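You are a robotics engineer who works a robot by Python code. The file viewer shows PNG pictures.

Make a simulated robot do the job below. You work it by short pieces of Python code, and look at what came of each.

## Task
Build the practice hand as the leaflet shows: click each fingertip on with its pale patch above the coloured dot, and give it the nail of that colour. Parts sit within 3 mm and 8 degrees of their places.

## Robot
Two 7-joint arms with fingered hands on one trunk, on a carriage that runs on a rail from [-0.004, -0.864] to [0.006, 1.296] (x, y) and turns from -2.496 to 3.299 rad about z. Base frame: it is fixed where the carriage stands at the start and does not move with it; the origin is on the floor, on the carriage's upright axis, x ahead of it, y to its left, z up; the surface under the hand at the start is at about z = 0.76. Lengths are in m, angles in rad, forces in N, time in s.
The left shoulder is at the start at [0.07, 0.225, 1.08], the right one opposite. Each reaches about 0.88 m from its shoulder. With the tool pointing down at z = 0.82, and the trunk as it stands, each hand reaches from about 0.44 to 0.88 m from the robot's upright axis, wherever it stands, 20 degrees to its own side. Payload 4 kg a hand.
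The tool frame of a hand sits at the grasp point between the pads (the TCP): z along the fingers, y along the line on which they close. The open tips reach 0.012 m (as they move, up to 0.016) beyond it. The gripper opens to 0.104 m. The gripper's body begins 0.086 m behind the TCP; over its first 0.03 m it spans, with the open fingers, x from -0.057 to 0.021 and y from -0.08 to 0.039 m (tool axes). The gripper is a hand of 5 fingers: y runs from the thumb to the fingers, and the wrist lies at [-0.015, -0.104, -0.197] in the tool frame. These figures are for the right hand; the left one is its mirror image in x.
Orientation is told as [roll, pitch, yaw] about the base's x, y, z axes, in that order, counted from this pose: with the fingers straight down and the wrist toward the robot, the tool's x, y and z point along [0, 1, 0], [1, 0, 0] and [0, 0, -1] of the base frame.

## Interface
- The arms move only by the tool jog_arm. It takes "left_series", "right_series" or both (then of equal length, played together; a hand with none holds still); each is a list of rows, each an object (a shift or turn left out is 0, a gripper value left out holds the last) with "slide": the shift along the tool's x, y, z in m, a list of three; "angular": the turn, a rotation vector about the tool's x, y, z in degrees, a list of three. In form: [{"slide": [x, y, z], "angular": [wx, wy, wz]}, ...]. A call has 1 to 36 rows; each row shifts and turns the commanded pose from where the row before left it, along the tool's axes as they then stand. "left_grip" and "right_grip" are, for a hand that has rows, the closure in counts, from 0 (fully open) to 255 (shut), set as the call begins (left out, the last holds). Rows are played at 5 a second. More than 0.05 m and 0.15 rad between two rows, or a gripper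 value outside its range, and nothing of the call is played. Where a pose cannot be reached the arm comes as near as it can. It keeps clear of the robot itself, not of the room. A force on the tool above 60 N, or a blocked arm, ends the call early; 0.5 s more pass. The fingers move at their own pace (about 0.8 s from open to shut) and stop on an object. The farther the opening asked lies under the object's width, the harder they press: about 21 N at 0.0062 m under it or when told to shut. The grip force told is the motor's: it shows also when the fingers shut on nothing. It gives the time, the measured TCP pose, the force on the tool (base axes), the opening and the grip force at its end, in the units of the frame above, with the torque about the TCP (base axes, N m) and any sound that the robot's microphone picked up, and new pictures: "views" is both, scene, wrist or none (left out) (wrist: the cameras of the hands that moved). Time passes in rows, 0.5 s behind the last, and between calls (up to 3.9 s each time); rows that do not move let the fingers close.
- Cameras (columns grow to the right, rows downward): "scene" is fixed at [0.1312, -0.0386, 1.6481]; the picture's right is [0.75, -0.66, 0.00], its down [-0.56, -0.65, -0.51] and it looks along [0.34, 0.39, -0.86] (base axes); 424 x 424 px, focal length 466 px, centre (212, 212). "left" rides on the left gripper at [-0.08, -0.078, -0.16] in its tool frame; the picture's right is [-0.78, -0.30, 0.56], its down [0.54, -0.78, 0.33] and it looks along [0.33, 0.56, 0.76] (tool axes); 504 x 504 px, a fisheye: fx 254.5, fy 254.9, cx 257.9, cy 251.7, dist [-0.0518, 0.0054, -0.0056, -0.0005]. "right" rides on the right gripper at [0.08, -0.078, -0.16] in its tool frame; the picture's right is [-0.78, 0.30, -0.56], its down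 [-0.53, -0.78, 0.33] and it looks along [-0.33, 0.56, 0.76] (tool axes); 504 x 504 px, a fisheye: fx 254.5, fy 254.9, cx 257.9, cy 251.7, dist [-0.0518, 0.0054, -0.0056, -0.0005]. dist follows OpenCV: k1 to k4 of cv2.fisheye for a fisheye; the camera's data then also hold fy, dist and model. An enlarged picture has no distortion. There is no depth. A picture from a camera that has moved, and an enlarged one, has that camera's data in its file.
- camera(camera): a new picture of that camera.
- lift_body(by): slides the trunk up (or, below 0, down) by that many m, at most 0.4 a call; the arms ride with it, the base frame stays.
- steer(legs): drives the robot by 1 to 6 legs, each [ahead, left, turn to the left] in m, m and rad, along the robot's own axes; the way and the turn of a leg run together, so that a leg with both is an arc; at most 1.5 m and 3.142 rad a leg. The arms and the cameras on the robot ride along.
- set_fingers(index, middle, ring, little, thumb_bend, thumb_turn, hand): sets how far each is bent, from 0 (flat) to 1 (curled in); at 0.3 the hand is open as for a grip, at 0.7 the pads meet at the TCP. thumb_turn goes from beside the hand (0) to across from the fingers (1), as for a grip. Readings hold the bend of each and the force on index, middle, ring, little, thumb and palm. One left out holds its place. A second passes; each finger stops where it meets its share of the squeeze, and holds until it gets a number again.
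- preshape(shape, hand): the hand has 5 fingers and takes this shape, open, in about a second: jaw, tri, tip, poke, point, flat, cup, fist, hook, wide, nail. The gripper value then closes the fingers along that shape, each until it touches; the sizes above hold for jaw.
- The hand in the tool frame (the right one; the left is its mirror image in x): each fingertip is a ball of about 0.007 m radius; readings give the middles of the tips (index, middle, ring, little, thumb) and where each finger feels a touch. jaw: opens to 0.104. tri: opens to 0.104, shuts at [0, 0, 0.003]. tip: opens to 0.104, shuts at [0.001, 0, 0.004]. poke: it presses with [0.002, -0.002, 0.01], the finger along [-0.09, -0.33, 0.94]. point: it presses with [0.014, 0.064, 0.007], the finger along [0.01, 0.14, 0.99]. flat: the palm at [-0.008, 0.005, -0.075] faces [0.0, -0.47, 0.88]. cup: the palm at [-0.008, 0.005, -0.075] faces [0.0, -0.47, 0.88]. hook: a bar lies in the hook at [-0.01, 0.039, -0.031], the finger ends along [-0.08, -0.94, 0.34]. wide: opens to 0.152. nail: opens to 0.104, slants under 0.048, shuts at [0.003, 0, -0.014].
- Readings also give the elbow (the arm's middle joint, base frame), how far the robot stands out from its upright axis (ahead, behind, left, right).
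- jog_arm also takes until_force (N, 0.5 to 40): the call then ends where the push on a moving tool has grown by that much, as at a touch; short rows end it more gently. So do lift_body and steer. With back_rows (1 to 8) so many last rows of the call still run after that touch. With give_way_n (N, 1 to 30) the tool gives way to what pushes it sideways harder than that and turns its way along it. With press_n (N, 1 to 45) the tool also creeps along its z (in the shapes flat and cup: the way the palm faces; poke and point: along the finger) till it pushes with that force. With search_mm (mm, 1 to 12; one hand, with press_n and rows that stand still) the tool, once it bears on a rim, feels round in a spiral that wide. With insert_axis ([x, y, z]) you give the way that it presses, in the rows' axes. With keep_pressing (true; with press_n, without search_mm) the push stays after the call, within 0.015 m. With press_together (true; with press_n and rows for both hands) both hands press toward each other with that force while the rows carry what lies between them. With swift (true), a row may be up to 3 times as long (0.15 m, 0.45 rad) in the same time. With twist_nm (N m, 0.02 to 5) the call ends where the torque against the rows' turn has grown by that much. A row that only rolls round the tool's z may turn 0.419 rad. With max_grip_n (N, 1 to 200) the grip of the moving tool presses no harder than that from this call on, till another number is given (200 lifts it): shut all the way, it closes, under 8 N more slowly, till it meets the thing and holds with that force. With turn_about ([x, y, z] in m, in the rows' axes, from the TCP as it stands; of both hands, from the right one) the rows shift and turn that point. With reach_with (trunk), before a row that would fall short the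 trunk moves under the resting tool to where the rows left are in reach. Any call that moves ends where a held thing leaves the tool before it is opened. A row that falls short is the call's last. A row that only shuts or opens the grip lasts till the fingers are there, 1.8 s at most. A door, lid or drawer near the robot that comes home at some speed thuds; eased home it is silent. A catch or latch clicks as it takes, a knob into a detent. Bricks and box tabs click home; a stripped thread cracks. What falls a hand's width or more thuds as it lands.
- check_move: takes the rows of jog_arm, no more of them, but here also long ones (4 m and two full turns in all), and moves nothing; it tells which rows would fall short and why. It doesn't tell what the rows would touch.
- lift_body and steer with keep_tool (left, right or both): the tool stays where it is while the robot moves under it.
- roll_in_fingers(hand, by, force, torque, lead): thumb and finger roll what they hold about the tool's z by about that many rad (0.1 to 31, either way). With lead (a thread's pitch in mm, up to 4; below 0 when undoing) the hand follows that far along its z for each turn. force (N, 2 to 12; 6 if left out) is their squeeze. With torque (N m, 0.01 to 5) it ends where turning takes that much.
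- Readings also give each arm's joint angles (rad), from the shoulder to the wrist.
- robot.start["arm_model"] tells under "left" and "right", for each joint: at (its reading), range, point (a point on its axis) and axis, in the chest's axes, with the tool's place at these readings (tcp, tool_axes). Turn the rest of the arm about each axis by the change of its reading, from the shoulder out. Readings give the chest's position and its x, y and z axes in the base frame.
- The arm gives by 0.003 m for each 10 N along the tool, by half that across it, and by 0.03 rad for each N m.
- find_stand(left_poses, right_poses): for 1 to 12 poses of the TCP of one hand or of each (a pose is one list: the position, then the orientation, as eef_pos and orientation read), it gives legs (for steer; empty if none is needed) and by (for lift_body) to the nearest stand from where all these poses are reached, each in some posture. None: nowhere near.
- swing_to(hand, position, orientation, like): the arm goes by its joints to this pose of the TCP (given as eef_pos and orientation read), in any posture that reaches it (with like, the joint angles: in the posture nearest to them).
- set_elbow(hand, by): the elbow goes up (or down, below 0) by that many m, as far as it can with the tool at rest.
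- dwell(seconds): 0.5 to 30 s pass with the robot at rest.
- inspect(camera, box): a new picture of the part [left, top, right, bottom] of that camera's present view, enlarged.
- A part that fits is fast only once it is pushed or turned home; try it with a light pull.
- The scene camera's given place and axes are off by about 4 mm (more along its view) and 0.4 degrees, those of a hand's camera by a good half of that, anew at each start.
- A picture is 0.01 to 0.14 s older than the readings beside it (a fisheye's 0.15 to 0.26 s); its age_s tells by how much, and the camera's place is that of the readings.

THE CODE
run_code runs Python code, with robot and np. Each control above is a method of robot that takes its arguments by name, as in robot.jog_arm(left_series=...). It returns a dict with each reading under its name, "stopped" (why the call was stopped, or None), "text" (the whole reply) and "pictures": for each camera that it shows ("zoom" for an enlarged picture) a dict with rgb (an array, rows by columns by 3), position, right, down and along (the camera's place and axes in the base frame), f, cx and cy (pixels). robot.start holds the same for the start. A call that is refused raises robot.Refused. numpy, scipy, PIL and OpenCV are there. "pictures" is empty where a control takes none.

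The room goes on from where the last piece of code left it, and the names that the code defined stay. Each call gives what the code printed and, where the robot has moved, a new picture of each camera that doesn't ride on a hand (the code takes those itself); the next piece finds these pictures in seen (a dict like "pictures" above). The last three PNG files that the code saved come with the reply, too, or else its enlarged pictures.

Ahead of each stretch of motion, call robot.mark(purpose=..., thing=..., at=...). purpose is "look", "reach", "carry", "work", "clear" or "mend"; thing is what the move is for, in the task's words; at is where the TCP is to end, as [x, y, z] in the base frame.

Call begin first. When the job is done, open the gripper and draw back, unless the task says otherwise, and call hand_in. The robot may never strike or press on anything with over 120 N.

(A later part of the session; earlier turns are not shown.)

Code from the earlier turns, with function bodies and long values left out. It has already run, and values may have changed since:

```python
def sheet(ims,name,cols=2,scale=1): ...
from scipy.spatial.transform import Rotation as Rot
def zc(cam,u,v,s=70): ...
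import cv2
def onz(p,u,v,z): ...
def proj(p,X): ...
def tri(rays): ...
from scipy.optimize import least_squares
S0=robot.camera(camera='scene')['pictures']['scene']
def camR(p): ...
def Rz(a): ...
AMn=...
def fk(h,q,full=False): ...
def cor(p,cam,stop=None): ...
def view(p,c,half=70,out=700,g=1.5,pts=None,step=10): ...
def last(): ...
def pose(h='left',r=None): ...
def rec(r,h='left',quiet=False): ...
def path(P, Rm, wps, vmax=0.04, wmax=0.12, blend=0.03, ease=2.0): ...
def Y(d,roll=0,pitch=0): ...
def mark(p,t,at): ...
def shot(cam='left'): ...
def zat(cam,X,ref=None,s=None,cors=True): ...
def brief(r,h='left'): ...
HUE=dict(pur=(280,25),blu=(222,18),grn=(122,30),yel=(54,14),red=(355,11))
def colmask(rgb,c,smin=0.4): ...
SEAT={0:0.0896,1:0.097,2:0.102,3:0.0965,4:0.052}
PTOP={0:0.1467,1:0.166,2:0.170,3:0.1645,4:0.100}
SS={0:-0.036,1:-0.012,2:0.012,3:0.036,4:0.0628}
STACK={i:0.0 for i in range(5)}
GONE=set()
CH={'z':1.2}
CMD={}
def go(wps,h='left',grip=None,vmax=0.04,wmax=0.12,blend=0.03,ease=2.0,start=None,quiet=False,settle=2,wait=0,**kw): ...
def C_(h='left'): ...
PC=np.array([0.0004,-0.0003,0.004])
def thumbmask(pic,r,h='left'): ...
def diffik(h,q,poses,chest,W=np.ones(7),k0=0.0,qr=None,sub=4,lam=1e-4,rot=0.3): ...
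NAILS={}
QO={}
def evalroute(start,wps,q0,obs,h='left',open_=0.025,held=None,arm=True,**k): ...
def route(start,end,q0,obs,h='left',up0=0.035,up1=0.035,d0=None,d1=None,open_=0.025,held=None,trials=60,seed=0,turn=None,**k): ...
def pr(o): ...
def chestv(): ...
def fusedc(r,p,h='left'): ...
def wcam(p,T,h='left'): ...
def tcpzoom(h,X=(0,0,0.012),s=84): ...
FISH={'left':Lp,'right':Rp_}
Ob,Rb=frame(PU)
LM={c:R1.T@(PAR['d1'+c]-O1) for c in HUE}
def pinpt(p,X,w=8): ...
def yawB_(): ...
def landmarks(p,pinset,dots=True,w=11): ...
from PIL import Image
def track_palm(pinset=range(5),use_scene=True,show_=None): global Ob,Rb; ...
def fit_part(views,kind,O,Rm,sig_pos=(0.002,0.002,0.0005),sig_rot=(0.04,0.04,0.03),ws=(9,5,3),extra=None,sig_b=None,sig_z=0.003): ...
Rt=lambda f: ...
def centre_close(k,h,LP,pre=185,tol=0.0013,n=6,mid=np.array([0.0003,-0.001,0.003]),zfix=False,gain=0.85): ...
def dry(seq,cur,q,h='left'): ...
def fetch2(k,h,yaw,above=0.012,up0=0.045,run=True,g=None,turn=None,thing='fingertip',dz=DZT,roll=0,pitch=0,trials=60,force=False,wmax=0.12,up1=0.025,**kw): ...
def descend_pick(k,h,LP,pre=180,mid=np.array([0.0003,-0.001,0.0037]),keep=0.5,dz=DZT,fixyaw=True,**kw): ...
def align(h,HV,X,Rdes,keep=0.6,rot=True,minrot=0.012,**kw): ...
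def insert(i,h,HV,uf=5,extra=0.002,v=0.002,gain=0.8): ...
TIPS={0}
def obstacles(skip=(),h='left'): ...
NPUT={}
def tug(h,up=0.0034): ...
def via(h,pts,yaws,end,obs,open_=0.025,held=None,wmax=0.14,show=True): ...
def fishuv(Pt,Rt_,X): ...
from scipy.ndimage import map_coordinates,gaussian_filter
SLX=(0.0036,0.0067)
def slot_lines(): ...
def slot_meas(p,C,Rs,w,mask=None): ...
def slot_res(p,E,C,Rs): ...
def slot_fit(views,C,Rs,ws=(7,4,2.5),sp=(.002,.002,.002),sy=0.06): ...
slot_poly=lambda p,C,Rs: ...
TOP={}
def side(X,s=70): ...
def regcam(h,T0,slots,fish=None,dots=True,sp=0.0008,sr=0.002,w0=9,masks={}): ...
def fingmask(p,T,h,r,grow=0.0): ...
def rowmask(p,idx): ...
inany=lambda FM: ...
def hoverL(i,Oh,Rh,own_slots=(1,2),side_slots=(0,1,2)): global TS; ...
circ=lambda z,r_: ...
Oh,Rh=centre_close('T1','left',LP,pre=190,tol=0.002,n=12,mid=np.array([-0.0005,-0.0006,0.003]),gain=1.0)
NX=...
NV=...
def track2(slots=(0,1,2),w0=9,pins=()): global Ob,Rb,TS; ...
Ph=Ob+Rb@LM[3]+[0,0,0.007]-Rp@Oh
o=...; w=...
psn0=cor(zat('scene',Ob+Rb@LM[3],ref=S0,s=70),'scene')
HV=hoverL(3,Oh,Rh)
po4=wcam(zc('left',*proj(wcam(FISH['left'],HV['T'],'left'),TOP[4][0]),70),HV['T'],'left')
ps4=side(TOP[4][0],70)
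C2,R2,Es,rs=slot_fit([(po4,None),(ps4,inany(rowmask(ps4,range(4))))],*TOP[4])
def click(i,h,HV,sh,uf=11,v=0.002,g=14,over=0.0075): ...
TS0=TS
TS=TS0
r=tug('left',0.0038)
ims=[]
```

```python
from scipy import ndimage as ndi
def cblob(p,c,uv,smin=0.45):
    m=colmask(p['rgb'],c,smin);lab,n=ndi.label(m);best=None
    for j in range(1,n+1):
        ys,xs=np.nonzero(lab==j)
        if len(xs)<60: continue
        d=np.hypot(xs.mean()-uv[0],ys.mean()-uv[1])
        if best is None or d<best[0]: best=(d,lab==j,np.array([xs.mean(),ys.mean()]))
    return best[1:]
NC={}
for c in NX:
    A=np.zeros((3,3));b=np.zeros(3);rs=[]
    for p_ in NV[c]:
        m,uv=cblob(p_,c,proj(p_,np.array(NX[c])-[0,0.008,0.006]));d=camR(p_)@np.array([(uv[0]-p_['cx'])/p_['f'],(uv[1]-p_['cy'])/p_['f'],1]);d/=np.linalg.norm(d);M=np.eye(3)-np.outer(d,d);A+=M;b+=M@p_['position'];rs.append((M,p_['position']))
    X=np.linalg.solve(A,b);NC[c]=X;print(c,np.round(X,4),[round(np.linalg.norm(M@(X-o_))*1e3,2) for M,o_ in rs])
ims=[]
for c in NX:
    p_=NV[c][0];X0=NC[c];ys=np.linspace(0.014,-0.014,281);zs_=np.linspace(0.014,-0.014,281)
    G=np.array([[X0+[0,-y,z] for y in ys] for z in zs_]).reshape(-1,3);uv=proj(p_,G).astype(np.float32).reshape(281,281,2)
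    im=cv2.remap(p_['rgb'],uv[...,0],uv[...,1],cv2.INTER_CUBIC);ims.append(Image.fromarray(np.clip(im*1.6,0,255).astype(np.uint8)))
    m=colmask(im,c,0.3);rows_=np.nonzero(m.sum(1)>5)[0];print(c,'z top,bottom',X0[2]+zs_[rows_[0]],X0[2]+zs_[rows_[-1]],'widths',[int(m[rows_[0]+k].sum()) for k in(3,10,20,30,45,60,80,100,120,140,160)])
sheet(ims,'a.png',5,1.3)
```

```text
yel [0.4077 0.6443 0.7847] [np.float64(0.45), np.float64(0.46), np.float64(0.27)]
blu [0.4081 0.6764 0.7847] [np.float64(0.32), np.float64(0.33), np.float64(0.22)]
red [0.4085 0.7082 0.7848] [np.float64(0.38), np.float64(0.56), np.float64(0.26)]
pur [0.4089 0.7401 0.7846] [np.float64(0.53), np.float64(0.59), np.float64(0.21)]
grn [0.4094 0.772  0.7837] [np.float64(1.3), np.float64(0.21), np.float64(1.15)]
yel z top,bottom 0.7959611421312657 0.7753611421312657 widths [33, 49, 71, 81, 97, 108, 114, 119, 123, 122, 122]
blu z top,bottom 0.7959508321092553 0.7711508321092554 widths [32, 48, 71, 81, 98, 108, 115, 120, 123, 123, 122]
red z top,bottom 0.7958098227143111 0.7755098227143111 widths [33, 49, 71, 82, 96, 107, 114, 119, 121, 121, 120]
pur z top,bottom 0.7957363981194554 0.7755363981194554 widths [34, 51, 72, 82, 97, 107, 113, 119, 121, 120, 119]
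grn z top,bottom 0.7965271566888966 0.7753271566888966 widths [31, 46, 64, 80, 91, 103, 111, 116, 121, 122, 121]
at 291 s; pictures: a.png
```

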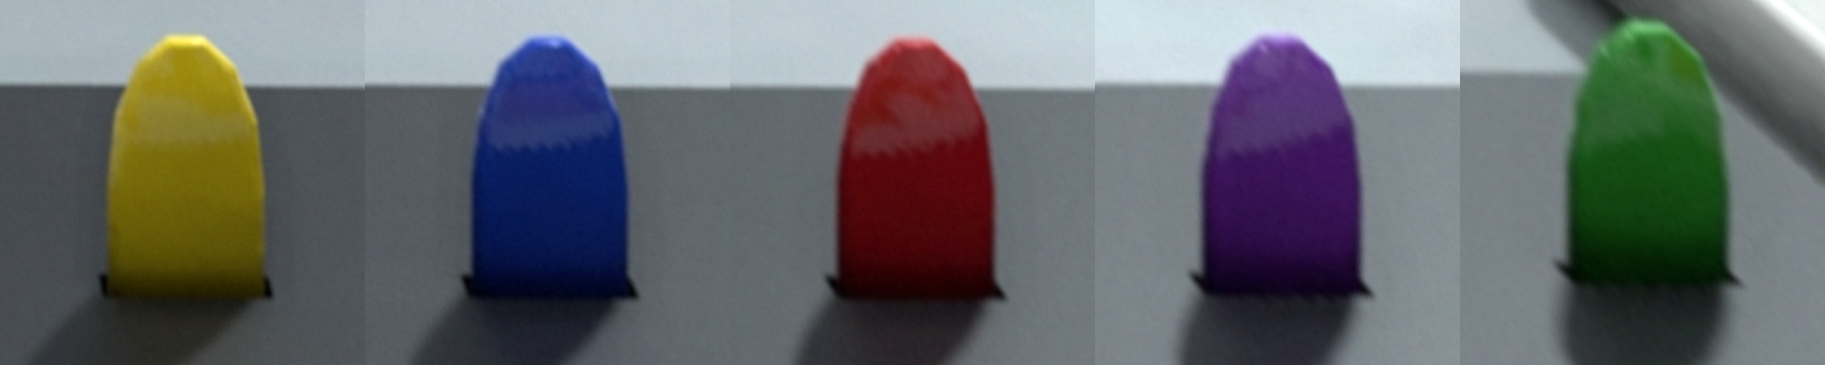

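```python
NP_=dict(t=0.0024,L=0.028,W=0.0059,ch=0.0,cw=0.0,ct=0.0)
def nailpts(P=None):
    P=P or NP_;W=P['W'];prof=[(0,0.0013,.55),(0.002,0.00335,.75),(0.006,0.0052,.95),(0.012,W,1.),(P['L']-P['ch'],W,1.)]
    if P['ch']>0: prof.append((P['L'],W-P['cw'],1-2*P['ct']/P['t']))
    o=[]
    for d,w_,s in prof:
        t=P['t']*s/2;e=min(0.0003,t*.6)
        for sy in(-1,1):
            for sx in(-1,1): o+=[(sx*t,sy*(w_-e),-d),(sx*(t-e),sy*w_,-d)]
    return np.array(o)
def colour_img(p,c):
    rgb=cv2.GaussianBlur(p['rgb'],(0,0),0.7).astype(np.float32);hsv=cv2.cvtColor(rgb/255,cv2.COLOR_RGB2HSV);h,w=HUE[c]
    return np.clip(1.6-abs((hsv[...,0]-h+180)%360-180)/w*0.8,0,1)*np.clip((hsv[...,1]-0.2)/0.3,0,1)
def nail_outline(p,O,Rn,step=4,P=None):
    X=O+nailpts(P)@Rn.T;uv=proj(p,X);idx=cv2.convexHull(uv.astype(np.float32),returnPoints=False)[:,0];cen=uv.mean(0);o=[]
    for a,b in zip(idx,np.roll(idx,-1)):
        L_=np.linalg.norm(uv[b]-uv[a])
        if L_<2.5: continue
        t=(uv[b]-uv[a])/L_;n=np.array([t[1],-t[0]]);n*=np.sign(n@(uv[a]-cen));k=max(1,int(L_/step))
        for f in(np.arange(k)+.5)/k: o.append((*(uv[a]+(uv[b]-uv[a])*f),*n,*(X[a]+(X[b]-X[a])*f)))
    return np.array(o)
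def nail_edges(p,c,O,Rn,w,mask=None,zmin=None):
    g=p.setdefault('_c'+c,colour_img(p,c));rgb=p.setdefault('_b',cv2.GaussianBlur(p['rgb'],(0,0),0.6).astype(np.float32));E=[];s=np.arange(-w-3,w+3.01,.25)
    for u in nail_outline(p,O,Rn):
        if (zmin is not None and u[6]<zmin) or (mask and mask(u[:2])): continue
        xy=(u[:2,None]+u[2:4,None]*s)[::-1];v=map_coordinates(g,xy,order=1);d=-np.gradient(v,s);d[:10]=0;d[-10:]=0;k=int((d*np.exp(-(s/w/1.5)**2)).argmax())
        if d[k]<0.08 or v[max(k-10,0)]<0.4 or v[min(k+10,len(s)-1)]>0.45: continue
        col=np.array([map_coordinates(rgb[...,j],xy,order=1) for j in range(3)]).T;a,b=col[k-9:k-6].mean(0),col[k+7:k+10].mean(0)
        if np.linalg.norm(a-b)<10: continue
        al=np.clip((col[k-8:k+9]-b)@(a-b)/((a-b)@(a-b)),0,1);E.append((*(u[:2]+u[2:4]*(s[k-8]-.125+al.sum()*.25)),*u[2:4]))
    return np.array(E).reshape(-1,4)
def nail_planes(p,E):
    xy=np.c_[(E[:,0]-p['cx'])/p['f'],(E[:,1]-p['cy'])/p['f']];N=np.c_[E[:,2:4],-(xy*E[:,2:4]).sum(1)];return N/np.linalg.norm(N,axis=1)[:,None]@camR(p).T
def nail_fit(views,c,O,Rn,sp=(.002,.002,.002),sr=(.05,.05,.05),ws=(10,5,3),zmin=None,piv=-0.007,sb=0.0001):
    x=np.zeros(6+len(views));PN=nailpts();G0=O+Rn[:,2]*piv
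    def un(x): R_=Rn@Rot.from_rotvec(x[3:6]).as_matrix();return G0+x[:3]-R_[:,2]*piv,R_
    for w in ws:
        Es=[nail_edges(p,c,*un(x),w,m,zmin) for p,m,sg in views];Ns=[nail_planes(v[0],E) for v,E in zip(views,Es)]
        def rr(x): O_,R_=un(x);return [N@(O_-v[0]['position'])+(N@R_@PN.T).max(1,initial=-1)+x[6+j] for j,(N,v) in enumerate(zip(Ns,views))]
        def f(x): o=np.concatenate([e/v[2] for e,v in zip(rr(x),views)]);return np.r_[np.sign(o)*np.sqrt(np.log1p(o**2))*0.6,x[:3]/sp,x[3:6]/sr,x[6:]/sb]
        s=least_squares(f,x,x_scale=[1e-3]*3+[.02]*3+[1e-4]*len(views));x=s.x
    sdv=np.sqrt(np.diag(np.linalg.inv(s.jac.T@s.jac)))[:6]
    return dict(O=un(x)[0],R=un(x)[1],Es=Es,sd=sdv,b=x[6:],rms=[round(float(np.sqrt((e**2).mean()))*1e3,2) if len(e) else None for e in rr(x)])
NF={};ims=[]
for k,c in enumerate(NX):
    O=np.array([0.4077+0.0004*k,0.6443+0.0319*k,0.7955]);F=nail_fit([(p_,None,0.0003) for p_ in NV[c]],c,O,Rz(-0.0125),sr=(.01,.02,.02),zmin=0.779);NF[c]=F
    print(c,np.round(F['O'],4),np.round(np.degrees(Rot.from_matrix(F['R']).as_rotvec()),1),F['rms'],np.round(F['b']*1e3,2),[len(E) for E in F['Es']])
    ims.append([view(p_,proj(p_,F['O']-[0,0,0.01]),(70,40,45)[j],380,pts=[(nail_outline(p_,F['O'],F['R'])[:,:2],'lime'),(F['Es'][j][:,:2],'magenta')]) for j,p_ in enumerate(NV[c])])
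sheet([ims[k][j] for j in range(3) for k in range(5)],'a.png',5,1)
pbs=cor(zat('scene',np.array([0.42,0.85,0.8]),ref=S0,s=80),'scene');pbr=side(np.array([0.42,0.85,0.8]),70);sheet([view(pbs,(212,212),212,700),view(pbr,(252,252),252,700)],'b.png',2,1)
```

```text
yel [0.4079 0.6446 0.7958] [-0.1 -0.  -1.3] [0.09, 0.16, 0.12] [ 0.02 -0.06  0.01] [48, 17, 17]
blu [0.4082 0.6766 0.7957] [-0.1 -0.  -1.3] [0.12, 0.15, 0.13] [-0.04 -0.06 -0.01] [42, 17, 15]
red [0.4087 0.7085 0.7957] [-0.1 -0.  -1.3] [0.14, 0.17, 0.16] [-0.07 -0.06 -0.01] [39, 17, 14]
pur [0.4091 0.7404 0.7956] [-0.  -0.1 -1.1] [0.18, 0.15, 0.21] [-0.07 -0.06 -0.01] [34, 17, 13]
grn [0.4094 0.7723 0.7958] [ 0.1 -0.1 -0.8] [0.23, 0.17, 0.68] [-0.09 -0.07 -0.  ] [29, 17, 13]
at 291 s; pictures: a.png, b.png
```

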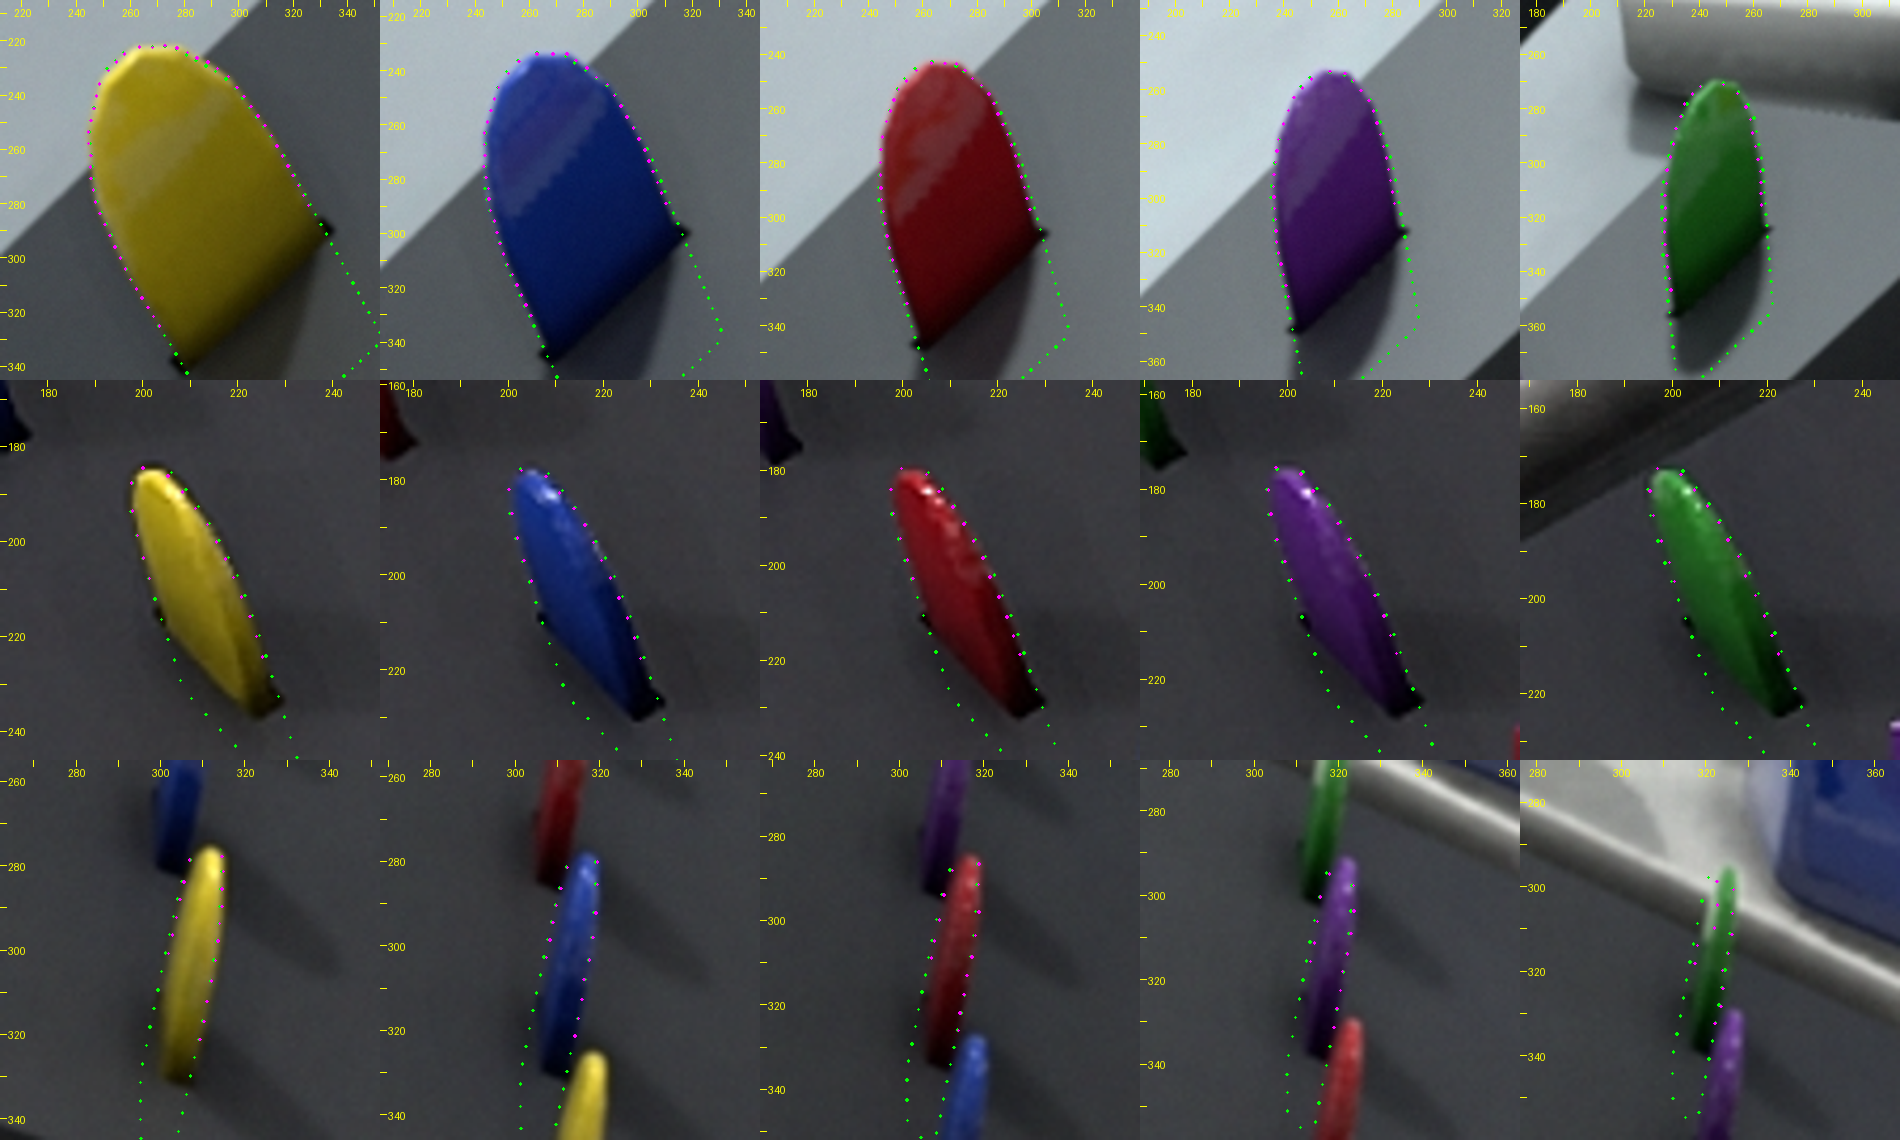

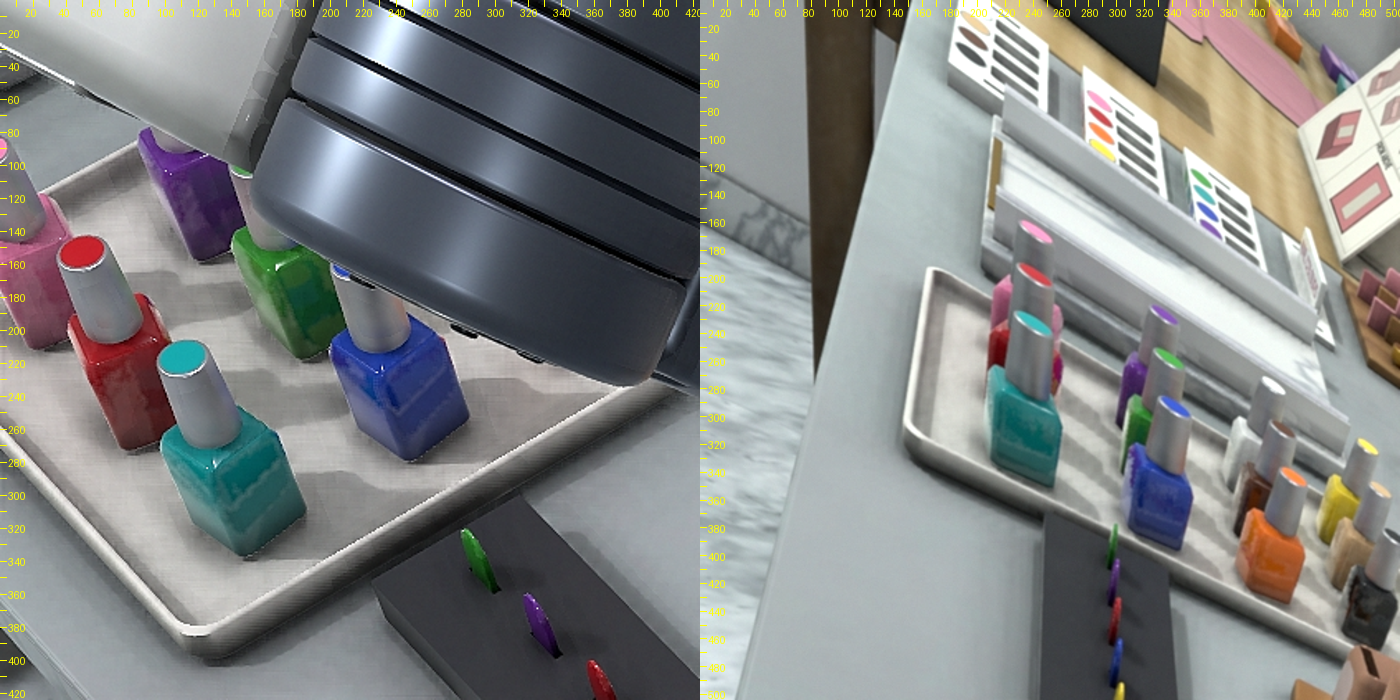

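```python
rayp=lambda p,uv:(p['position'],(lambda d:d/np.linalg.norm(d))(camR(p)@np.array([(uv[0]-p['cx'])/p['f'],(uv[1]-p['cy'])/p['f'],1])))
print('teal',tri([rayp(pbs,(110,216)),rayp(pbr,(240,233))]),'red',tri([rayp(pbs,(50,153)),rayp(pbr,(239,198))]))
zb=tri([rayp(pbs,(110,216)),rayp(pbr,(240,233))])[0][2];print('blue',onz(pbr,341,294,zb),onz(pbs,212,160,zb),'orange',onz(pbr,427,343,zb),'feet',onz(pbs,148,337,0.763),onz(pbs,249,279,0.763))
NP_['t']=0.0023
```

```text
teal (array([0.3755, 0.8493, 0.8282]), [9.91308250903185e-05, 9.913082509032874e-05]) red (array([0.3753, 0.9031, 0.8283]), [0.0003911905654504749, 0.0003911905654502789])
blue [0.4311 0.8472 0.8282] [0.4296 0.8486 0.8282] orange [0.4879 0.8502 0.8282] feet [0.3665 0.8385 0.763 ] [0.4229 0.838  0.763 ]
at 291 s; pictures: none, as the robot has not moved
```

```python
_obst1=obstacles
def obstacles(skip=(),h='left'):
    c,r_,nm=_obst1(skip,h);k=[j for j,n in enumerate(nm) if n!='polish'];ex_=[(np.array([x_,y_,z_]),rr) for x_ in(0.3755,0.431,0.488,0.544) for y_ in(0.849,0.903) for z_,rr in((0.821,0.009),(0.808,0.009),(0.788,0.017))]
    return np.r_[c[k],[e[0] for e in ex_]],np.r_[r_[k],[e[1] for e in ex_]],[nm[j] for j in k]+['polish']*len(ex_)
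NAILS.clear();NAILS.update({c:NF[c]['O'].copy() for c in NF})
FING={'red':4,'pur':0,'blu':1,'grn':2,'yel':3};DZN=0.007
TOP[3]=(Ob+Rb@np.array([0,SS[3],SEAT[3]+STACK[3]]),Rb@Rz(np.pi))
slotc=lambda i:TOP[i][0]+TOP[i][1]@np.array([np.mean(SLX),0,0])
cur=C_('left');q=last()['left_joint angles'];G0=set(GONE);heldN=np.array([[0,0,0.006],[0,0,0.016]])
for c in['red','pur','blu','grn','yel']:
    Rk=Y(-1);e=(NAILS[c]-[0,0,DZN]-Rk@PC,Rk);w,o=route(cur,e,q,obstacles((c,),'left'),'left',trials=25,up0=0.025,up1=0.03,open_=0.018,vmax=0.04,ease=3);print(c,pr(o));q=o['q'];GONE.add(c)
    i=FING[c];Rp_=Y(1.5);hv=(slotc(i)+[0,0,0.028-DZN+0.005]-Rp_@PC,Rp_);w,o=route(e,hv,q,obstacles((),'left'),'left',up0=0.03,up1=0.012,open_=0.008,held=heldN,trials=25,vmax=0.04,ease=3)
    qs=diffik('left',q,path(*e,w,vmax=0.04,ease=3),chestv(),sub=2);print('  ->',i,pr(o),'max j2',round(max(x_[1] for x_ in qs),2))
    cur=(hv[0]-[0,0,0.014],Rp_);q=diffik('left',o['q'],path(*hv,[cur],vmax=0.02),chestv())[-1];NPUT[c]=slotc(i)+[0,0,0.019]
NPUT.clear();GONE.clear();GONE.update(G0)
```

```text
red n 13 len 0.35 slack 1.1 hand (np.float64(4.0), 'tip3', 61, 3.0) arm (np.float64(161.4), 'tip3') qm 0.08 err 0.000 elbow [0.03 0.82 1.14] q [ 1.49  1.73 -2.01  2.07  0.87 -0.55  0.7 ]
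  -> 4 n 13 len 0.36 slack -2.7 hand (np.float64(19.3), 'blu', 99, 2.5) arm (np.float64(146.7), 'tip3') qm 0.00 err 0.002 elbow [0.2  0.79 1.16] q [ 1.69  1.23 -1.65  2.44  1.   -1.36  1.3 ] max j2 1.84
pur n 12 len 0.33 slack 1.8 hand (np.float64(4.8), 'red', 46, 1.5) arm (np.float64(140.5), 'tip3') qm 0.07 err 0.000 elbow [0.03 0.82 1.14] q [ 1.44  1.75 -1.95  1.99  1.03 -0.49  0.52]
  -> 0 n 18 len 0.54 slack -2.1 hand (np.float64(16.8), 'grn', 99, 2.0) arm (np.float64(151.8), 'otherhand') qm 0.02 err 0.038 elbow [0.31 0.72 1.19] q [ 1.79  0.85 -1.56  2.38  1.15 -1.58  1.55] max j2 1.82
blu n 20 len 0.63 slack 1.7 hand (np.float64(5.4), 'pur', 46, 1.5) arm (np.float64(147.3), 'otherhand') qm 0.03 err 0.073 elbow [0.05 0.82 1.14] q [ 1.34  1.68 -1.89  2.15  0.72 -0.6   0.9 ]
  -> 1 n 15 len 0.44 slack -2.6 hand (np.float64(15.5), 'yel', 99, 2.0) arm (np.float64(181.0), 'yel') qm 0.01 err 0.027 elbow [0.29 0.74 1.17] q [ 1.71  0.93 -1.4   2.38  1.19 -1.63  1.44] max j2 1.8
grn n 18 len 0.56 slack 1.7 hand (np.float64(5.5), 'blu', 46, 1.5) arm (np.float64(135.6), 'polish') qm 0.00 err 0.002 elbow [0.03 0.82 1.15] q [ 1.32  1.76 -1.84  1.9   1.21 -0.44  0.33]
  -> 2 n 16 len 0.50 slack 0.1 hand (np.float64(10.4), 'tip3', 99, 13.0) arm (np.float64(141.4), 'polish') qm 0.09 err 0.000 elbow [0.27 0.76 1.16] q [ 1.65  1.01 -1.32  2.39  1.2  -1.64  1.36] max j2 1.88
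yel n 16 len 0.48 slack 1.7 hand (np.float64(5.3), 'grn', 46, 1.5) arm (np.float64(169.7), 'red') qm 0.00 err 0.009 elbow [0.07 0.82 1.14] q [ 1.16  1.63 -1.73  2.21  0.6  -0.67  1.06]
  -> 3 n 13 len 0.37 slack 3.0 hand (np.float64(3.5), 'fing3', 99, 13.0) arm (np.float64(171.3), 'red') qm 0.03 err 0.028 elbow [0.24 0.77 1.15] q [ 1.57  1.09 -1.25  2.4   1.18 -1.62  1.28] max j2 1.75
at 291 s; pictures: none, as the robot has not moved
```

```python
print({k:np.array(v).shape for k,v in AMn['left'].items()},last()['chest axes'],last()['chest position'])
```

```text
{'ax': (7, 3), 'pt': (7, 3), 'at': (7,), 'rg': (7, 2)} [[1.0, -0.0016, -0.0001], [0.0016, 1.0, -0.0001], [0.0001, 0.0001, 1.0]] [0.0007, 0.256, 1.1377]
at 291 s; pictures: none, as the robot has not moved
```

```python
print(CH)
_fk0=fk;HD={'a':0.0}
def fk(h,q,full=False):
    o=_fk0(h,q,full);Rr=Rz(HD['a'])
    return (Rr@o[0],Rr@o[1],o[2]@Rr.T,o[3]@Rr.T) if full else (Rr@o[0],Rr@o[1])
def turnsim(h,q,T,a0,a1):
    for a in np.linspace(a0,a1,12)[1:]:
        HD['a']=a;q=diffik(h,q,[T],chestv(),sub=2)[-1]
    return q
qL0=np.array(last()['left_joint angles']);qR0=np.array(last()['right_joint angles']);CL=C_('left');CR=C_('right')
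for deg in(15,22,30):
    a=np.radians(deg);qr=turnsim('right',qR0,CR,0,a);pr_=fk('right',qr,True);print('== turn',deg,'right q',np.round(qr,2),'err',round(np.linalg.norm(pr_[0]+chestv()-CR[0]),4),'elbow',np.round(pr_[2][3]+chestv(),2))
    QO['right']=qr;q=qL0.copy();cur=fk('left',q);cur=(cur[0]+chestv()+[0,0,0.03],cur[1]);q=diffik('left',q,[cur],chestv())[-1];print('left after turn',np.round(cur[0],3))
    for c in['red','pur','grn']:
        e=(NAILS[c]-[0,0,DZN]-Y(-1)@PC,Y(-1));i=FING[c];hv=(slotc(i)+[0,0,0.028-DZN+0.005]-Y(1.5)@PC,Y(1.5))
        w1=[(np.array([0.43,0.56,1.02]),Y(0))]*(c!='red')+[(e[0]+[0,0,0.04],e[1]),e];w2=[(e[0]+[0,0,0.04],e[1]),(np.array([0.43,0.56,1.03]),Y(0)),(np.r_[hv[0][:2],1.045],hv[1]),hv]
        for w,st in((w1,cur),(w2,e)):
            ps_=path(*st,w,vmax=0.04,ease=3);qs=np.array(diffik('left',q,ps_,chestv(),sub=2));q=qs[-1]
            print(' ',c,'end q',np.round(q,2),'max j2,j4',np.round(qs[:,[1,3]].max(0),2),'min|j6|',np.round(abs(qs[:,5]).min(),2),'err',round(max(np.linalg.norm(fk('left',x_)[0]+chestv()-p_[0]) for x_,p_ in zip(qs,ps_)),4),'elbow',np.round(fk('left',q,True)[2][3]+chestv(),2))
        cur=hv
HD['a']=0.0;QO.pop('right',None)
```

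```text
{'z': 1.141, 'y': 0.2545}
== turn 15 right q [ 1.53  1.06 -1.74  2.3  -2.4   0.73 -2.23] err 0.0 elbow [ 0.38 -0.17  1.13]
left after turn [0.376 0.57  1.022]
  red end q [ 1.43  1.3  -1.89  1.94  0.92 -0.61  0.7 ] max j2,j4 [1.34 2.39] min|j6| 0.61 err 0.0 elbow [0.03 0.83 1.12]
  red end q [ 1.74  0.83 -1.72  2.24  1.03 -1.26  1.29] max j2,j4 [1.33 2.24] min|j6| 0.62 err 0.0 elbow [0.18 0.78 1.18]
  pur end q [ 1.46  1.32 -1.91  1.87  1.06 -0.56  0.54] max j2,j4 [1.36 2.24] min|j6| 0.56 err 0.0 elbow [0.02 0.83 1.12]
  pur end q [ 1.86  0.51 -1.66  2.17  1.17 -1.39  1.49] max j2,j4 [1.36 2.21] min|j6| 0.57 err 0.0 elbow [0.26 0.71 1.23]
  grn end q [ 1.49  1.34 -1.94  1.78  1.21 -0.52  0.36] max j2,j4 [1.38 2.23] min|j6| 0.52 err 0.0 elbow [0.02 0.83 1.13]
  grn end q [ 1.91  0.67 -1.65  2.19  1.24 -1.36  1.35] max j2,j4 [1.38 2.2 ] min|j6| 0.53 err 0.0 elbow [0.21 0.75 1.23]
== turn 22 right q [ 1.53  1.25 -1.75  2.39 -2.43  0.74 -2.21] err 0.0 elbow [ 0.39 -0.17  1.13]
left after turn [0.335 0.613 1.022]
  red end q [ 1.43  1.11 -1.86  1.86  0.97 -0.63  0.66] max j2,j4 [1.19 2.38] min|j6| 0.63 err 0.0 elbow [0.03 0.83 1.11]
  red end q [ 1.74  0.66 -1.72  2.14  1.05 -1.21  1.25] max j2,j4 [1.13 2.14] min|j6| 0.64 err 0.0 elbow [0.17 0.77 1.19]
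  pur end q [ 1.45  1.13 -1.88  1.78  1.1  -0.57  0.51] max j2,j4 [1.16 2.14] min|j6| 0.57 err 0.0 elbow [0.02 0.83 1.12]
  pur end q [ 1.87  0.37 -1.66  2.07  1.18 -1.32  1.44] max j2,j4 [1.16 2.11] min|j6| 0.59 err 0.0 elbow [0.23 0.7  1.23]
  grn end q [ 1.47  1.14 -1.9   1.7   1.25 -0.53  0.34] max j2,j4 [1.17 2.13] min|j6| 0.53 err 0.0 elbow [0.01 0.83 1.12]
  grn end q [ 1.92  0.51 -1.66  2.09  1.25 -1.29  1.31] max j2,j4 [1.18 2.11] min|j6| 0.55 err 0.0 elbow [0.19 0.74 1.24]
== turn 30 right q [ 1.51  1.49 -1.76  2.48 -2.46  0.73 -2.21] err 0.0 elbow [ 0.38 -0.17  1.13]
left after turn [0.282 0.656 1.022]
  red end q [ 1.43  0.89 -1.83  1.75  1.05 -0.64  0.58] max j2,j4 [1.1  2.38] min|j6| 0.64 err 0.0 elbow [0.02 0.82 1.1 ]
  red end q [ 1.74  0.48 -1.71  2.02  1.08 -1.15  1.19] max j2,j4 [0.91 2.02] min|j6| 0.65 err 0.0 elbow [0.15 0.76 1.19]
  pur end q [ 1.44  0.91 -1.85  1.67  1.17 -0.59  0.43] max j2,j4 [0.93 2.02] min|j6| 0.59 err 0.0 elbow [0.01 0.82 1.11]
  pur end q [ 1.87  0.21 -1.66  1.96  1.2  -1.26  1.36] max j2,j4 [0.93 1.99] min|j6| 0.6 err 0.0 elbow [0.2  0.69 1.24]
  grn end q [ 1.46  0.92 -1.86  1.58  1.32 -0.56  0.26] max j2,j4 [0.95 2.01] min|j6| 0.56 err 0.0 elbow [0.01 0.82 1.11]
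  grn end q [ 1.91  0.34 -1.65  1.97  1.27 -1.22  1.24] max j2,j4 [0.95 1.99] min|j6| 0.57 err 0.0 elbow [0.17 0.72 1.25]
at 291 s; pictures: none, as the robot has not moved
```

```python
Cc=C_('left');mark('clear','fingertip',Cc[0]+[0,0,0.036])
r=go([(Cc[0]+[0,0.001,0.036],Cc[1])],'left',grip=168,wait=3,settle=0,vmax=0.02,ease=1.5)
assert r['left_gripper_width']>0.03 and r['left_eef_pos'][2]>1.015
mark('reach','red nail',NAILS['red']-[0,0,0.003])
r=rec(robot.steer(legs=[[0,0,0.35]],keep_tool='right'),'left');brief(r,'right');CMD['left']=None;CMD['right']=None
print([l for l in r['text'].split('\n') if not l.startswith(('left_','right_'))])
```

```text
t 293.3 stop None pos [0.4445, 0.4629, 1.0257] ori [0.006, -0.001, 0.06] F [-0.8, 0.0, 0.5] T [0.01, -0.01, 0.0] w 0.036 0.0
  ff [0.0, 0.0, 0.1, 0.0, 0.0, 0.1] bend [0.56, 0.93, 0.95, 0.96, 0.57, 1.0] q [1.876, 1.096, -1.571, 2.384, 1.234, -1.518, 1.349] elbow [0.2366, 0.7745, 1.1918] chest 1.1377
  tips [[-0.001, 0.0243, 0.004], [0.0097, -0.0044, -0.0473], [0.0256, -0.0069, -0.0562], [0.0368, -0.0075, -0.0626], [-0.0002, -0.0264, 0.0029]]
  err mm [-0.48  0.01  0.39] deg [-0.23 -0.02  0.2 ]
t 296.7 stop None pos [0.3488, 0.6, 1.0261] ori [0.006, 0.003, 0.401] F [0.5, -0.1, 0.1] T [0.0, 0.0, 0.02] w 0.036 0.0
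  ff [0.1, 0.0, 0.0, 0.0, 0.0, 0.1] bend [0.56, 0.93, 0.95, 0.96, 0.57, 1.0] q [1.88, 1.096, -1.569, 2.382, 1.239, -1.52, 1.347] elbow [0.049, 0.8238, 1.19] chest 1.1351
  tips [[-0.001, 0.0243, 0.004], [0.0097, -0.0044, -0.0473], [0.0256, -0.0069, -0.0562], [0.0368, -0.0075, -0.0626], [-0.0002, -0.0264, 0.0029]]
t 296.7 stop None pos [0.4889, 0.2704, 0.921] ori [0.007, -0.262, 0.954] F [-0.4, -0.6, -0.1] T [-0.02, 0.02, -0.01] w 0.0358 0.0
  ff [0.1, 0.0, 0.0, 0.0, 0.1, 0.1] bend [0.56, 0.93, 0.95, 0.96, 0.57, 1.0] q [1.553, 1.201, -1.756, 2.37, -2.402, 0.731, -2.222] elbow [0.3776, -0.1768, 1.1307] chest 1.1351
  tips [[0.0002, 0.025, 0.0034], [-0.0094, -0.0044, -0.0478], [-0.0238, -0.0075, -0.0553], [-0.0368, -0.008, -0.0622], [-0.0005, -0.0257, 0.0032]]
['time: 296.7', 'trunk travel left (down, up): [-0.632, 0.308]', 'robot x, y, heading: [0.0031, 0.2551, 0.34]', 'stands out: [0.544, 0.571, 1.229, 1.304]', 'chest position: [0.0003, 0.2553, 1.1351]', 'chest axes: [[0.9429, 0.3331, -0.0001], [-0.3331, 0.9429, 0.0], [0.0, 0.0001, 1.0]]']
at 297 s; pictures: scene
```

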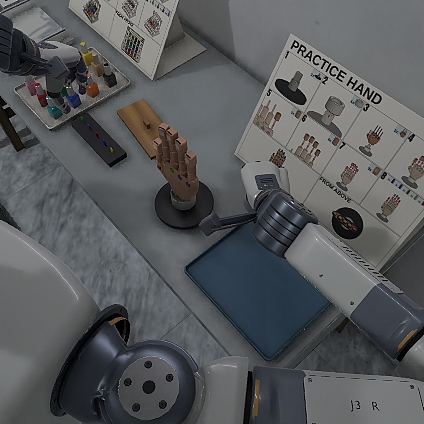

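```python
HD['a']=0.340
def fkr(r,h='left'):
    P,Rm=_fk0(h,r[h+'_joint angles']);c=np.array([0.001,CH['y'],r['chest position'][2]]);Rq=Rz(HD['a']);return Rq@P+c,Rq@Rm
for h_ in('left','right'):
    a,b=fkr(last(),h_),pose(h_);print(h_,np.round((b[0]-a[0])*1e3,1),np.round(Rot.from_matrix(b[1]@a[1].T).as_rotvec()*1e3,1))
FR=shot('right');TS=fusedc(last(),FR,'right')
def track2(slots=(0,1,2),w0=9,sc=(.0005,.0015),rslots=None):
    global Ob,Rb,TS
    rslots=slots if rslots is None else rslots
    Vs={i:cor(zat('scene',TOP[i][0],ref=S0,s=70),'scene') for i in slots};pd=cor(zat('scene',np.r_[Ob[:2],0.92],ref=S0,s=70),'scene');ods=landmarks(pd,(),True)
    fw=wcam(FR,TS,'right');Vr={i:zc('right',*proj(fw,TOP[i][0]),80) for i in rslots};zd=zc('right',*proj(fw,Ob+Rb@LM['grn']),90);odr=landmarks(wcam(zd,TS,'right'),(),True)
    def un(x):
        D=Rot.from_rotvec(x[2:5]).as_matrix();O=Ob+np.r_[x[:2],0];return O,D,{i:(O+D@(TOP[i][0]-Ob),D@TOP[i][1]) for i in TOP},(TS[0]+x[5:8],Rot.from_rotvec(x[8:]).as_matrix()@TS[1])
    x=np.zeros(11)
    for w_ in(None,w0,5,3):
        O,D,TP,T_=un(x);Es={i:slot_meas(Vs[i],*TP[i],w_*.7) if w_ else np.zeros((0,5)) for i in slots};Er={i:slot_meas(wcam(Vr[i],T_,'right'),*TP[i],w_) if w_ else np.zeros((0,5)) for i in rslots}
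        def rr(x):
            O,D,TP,T_=un(x);pr_=wcam(zd,T_,'right');dd=lambda p,od:[(proj(p,O+D@Rb@LM[k])-v)*np.linalg.norm(O+Rb@LM[k]-p['position'])/p['f'] for k,v in od.items()]
            return [slot_res(Vs[i],Es[i],*TP[i]) for i in slots],[slot_res(wcam(Vr[i],T_,'right'),Er[i],*TP[i]) for i in rslots],dd(pd,ods),dd(pr_,odr)
        def f(x): a,b,c,d=rr(x);return np.concatenate([e/0.0003 for e in a+b]+[e/0.0003 for e in c+d]+[x/([.0007,.0007,.006,.006,.02]+[sc[0]]*3+[sc[1]]*3)])
        x=least_squares(f,x,loss='soft_l1',x_scale=1e-3).x
    a,b,c,d=rr(x);O,D,TP,T_=un(x);rms=lambda L_:[round(float(np.sqrt((e**2).mean()))*1e3,2) if len(e) else None for e in L_]
    print('palm',np.round(x[:2]*1e3,2),np.round(np.degrees(x[2:5]),2),'cam',np.round(x[5:]*1e3,1),'res',rms(a),rms(b),rms(c),rms(d),'slots moved',{i:np.round((TP[i][0]-TOP[i][0])*1e3,1).tolist() for i in TOP})
    Ob=O;Rb=D@Rb;TOP.update(TP);TS=T_;print(' yaw',round(yawB_(),2),'tilt',np.round(np.degrees(Rb[:2,2]),2))
track2(sc=(.001,.003))
def refit_slots(idx,name='a.png'):
    ims=[]
    for i in idx:
        V=[cor(zat('scene',TOP[i][0],ref=S0,s=70),'scene'),side(TOP[i][0],70)];M=[inany(rowmask(p_,range(i))) if i>2 else None for p_ in V]
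        C2,R2,Es,rs=slot_fit(list(zip(V,M)),*TOP[i],sp=(.0005,.0005,.0003));print(i,np.round((C2-TOP[i][0])*1e3,2),'yaw',np.round(np.degrees(np.arctan2(R2[1,0],R2[0,0]))%360,1),rs,[len(E) for E in Es],'on palm',np.round(Rb.T@(C2-Ob)*1e3,1));TOP[i]=(C2,R2)
        ims.append([view(p_,proj(p_,C2),(45,70)[j],380,pts=[(slot_poly(p_,C2,R2),'lime'),(Es[j][:,:2],'red')]) for j,p_ in enumerate(V)])
    sheet([m[j] for j in range(2) for m in ims],name,len(ims),1)
refit_slots(range(5))
```

```text
left [-0.7  0.   2.1] [-1.   2.  -0.6]
right [-0.5  1.2  1.6] [-0.4  1.3  2.5]
palm [ 0.14 -0.3 ] [0.02 0.05 0.6 ] cam [-0.1  0.7  0.8 -1.7 -0.8 -1.4] res [0.06, 0.06, 0.04] [0.04, 0.08, 0.08] [0.04, 0.06, 0.12, 0.08, 0.08] [0.13, 0.07, 0.06, 0.14, 0.03] slots moved {0: [0.6, -0.3, -0.0], 1: [0.4, -0.4, -0.0], 2: [0.2, -0.4, 0.0], 4: [-0.4, -0.4, 0.0], 3: [-0.1, -0.4, 0.0]}
 yaw 2.36 tilt [ 0.06 -0.02]
0 [-0.06 -0.09  0.09] yaw 182.2 [0.05, 0.05] [24, 24] on palm [  0.2 -35.9 162.1]
1 [ 0.07  0.   -0.06] yaw 179.5 [0.05, 0.03] [24, 24] on palm [ -0.  -12.1 181.2]
2 [-0.02 -0.01  0.04] yaw 182.8 [0.05, 0.03] [24, 24] on palm [ -0.1  12.  186.2]
3 [0.09 0.08 0.32] yaw 198.5 [0.05, 0.08] [24, 18] on palm [  0.1  35.9 180.5]
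4 [ 0.01 -0.07  0.02] yaw 183.1 [0.04, 0.04] [24, 24] on palm [  0.3  64.  114. ]
at 297 s; pictures: a.png
```

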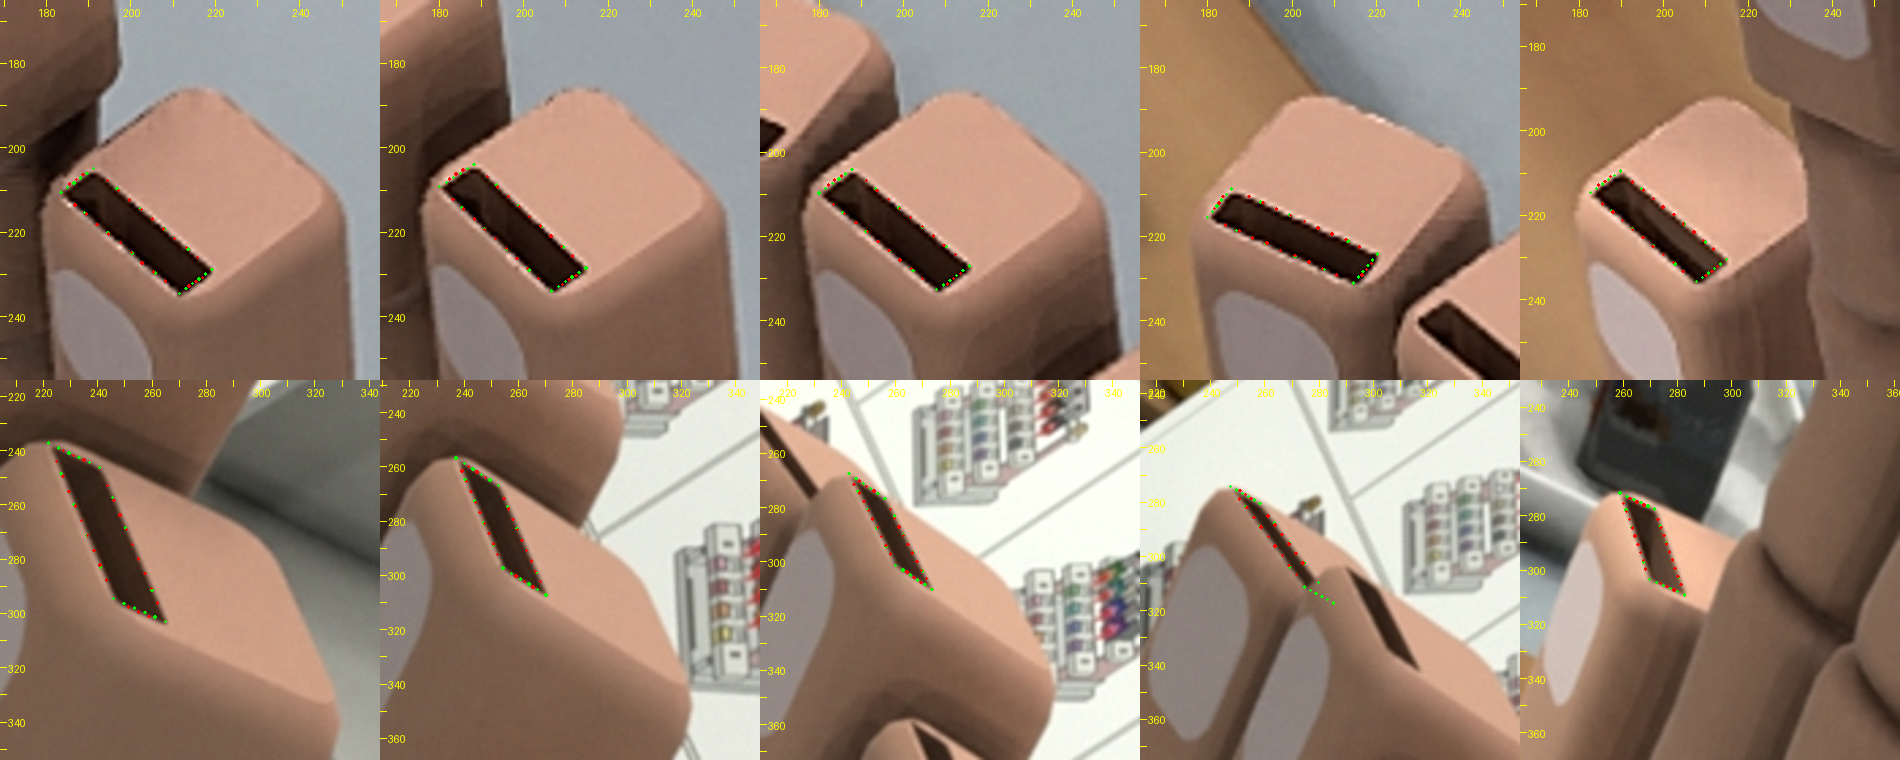

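```python
yw=np.degrees(np.arctan2(TOP[3][1][1,0],TOP[3][1][0,0]))%360-180;Rk=Y(yw);Pk=TOP[3][0]-[0,0,0.007]-Rk@np.array([-0.0004,-0.0003,0.0036])
Cc=C_('left');w=[(np.r_[Pk[:2]+[-0.003,0.006],1.027],Rk),(Pk+[0,0,0.014],Rk)]
o=evalroute(Cc,w,last()['left_joint angles'],obstacles((),'left'),'left',0.025,None,True,vmax=0.035,ease=3,blend=0.015);print(pr(o))
assert o['slack']>-0.006 and o['err']<0.002
mark('mend','index fingertip',Pk);r=go(w,'left',vmax=0.035,ease=3,blend=0.015)
def look_tip(i,own_slots=(1,2)):
    pic=tcpzoom('left',(0,0,0.004));T2,_=regcam('left',fusedc(last(),pic,'left'),own_slots);po=wcam(pic,T2,'left')
    C2,R2,Es,rs=slot_fit([(po,thumbmask(pic,last(),'left'))],*TOP[i],sp=(.0015,.0015,.0002),ws=(12,6,3),sy=0.15);ft=np.array(last()['left_fingertips'])
    gt=T2[1].T@(C2-[0,0,0.007]-T2[0]);yw=np.degrees(np.arctan2(R2[1,0],R2[0,0]))%360;print('tip axis in tool',np.round(gt*1e3,1),'tips mid',np.round((ft[0]+ft[4])*500,1),'tip yaw',round(yw,1),'vs palm',round(yw-180-yawB_(),1),rs,len(Es[0]),'moved',np.round((C2-TOP[i][0])*1e3,1))
    view(po,(252,252),230,700,pts=[(slot_poly(po,C2,R2),'lime'),(Es[0][:,:2],'red')]).save('a.png');return dict(gt=gt,T=T2,C=C2,R=R2,yaw=yw)
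LT=look_tip(3)
```

```text
n 9 len 0.18 slack 3.0 hand (np.float64(9.8), 'tip3', 45, 9.0) arm (np.float64(176.8), 'tip2') qm 0.13 err 0.000 elbow [0.22 0.74 1.21] q [ 1.8   0.54 -1.62  2.12  1.13 -1.53  1.58]
t 298.9 stop None pos [0.4448, 0.4628, 1.0042] ori [-0.003, 0.0, 0.322] F [0.2, -1.0, 0.3] T [-0.03, -0.01, -0.02] w 0.036 0.1
  ff [0.0, 0.0, 0.0, 0.1, 0.0, 0.1] bend [0.56, 0.93, 0.95, 0.96, 0.57, 1.0] q [1.805, 0.543, -1.604, 2.121, 1.141, -1.536, 1.574] elbow [0.2172, 0.7363, 1.2059] chest 1.1355
  tips [[-0.001, 0.0243, 0.004], [0.0097, -0.0044, -0.0473], [0.0256, -0.0069, -0.0562], [0.0368, -0.0075, -0.0626], [-0.0002, -0.0264, 0.0029]]
   left_mean force [-0.18, -0.07, -0.28]
  err mm [-0.4   0.88  0.58] deg [-0.16 -0.05 -0.1 ]
left reg [0.2 0.2 0.3 0.9 0.5 0.3] slots {1: (24, 0.04), 2: (24, 0.03)} dots {'pur': [-0.1, -0.2], 'blu': [0.2, -0.1], 'grn': [-0.4, 0.2], 'yel': [0.2, -0.1], 'red': [-0.3, 0.4]}
tip axis in tool [-0.5 -0.2 17.6] tips mid [-0.6 -1.1  3.4] tip yaw 198.4 vs palm 16.0 [0.02] 24 moved [0.1 0.  0. ]
at 299 s; pictures: scene, a.png
```

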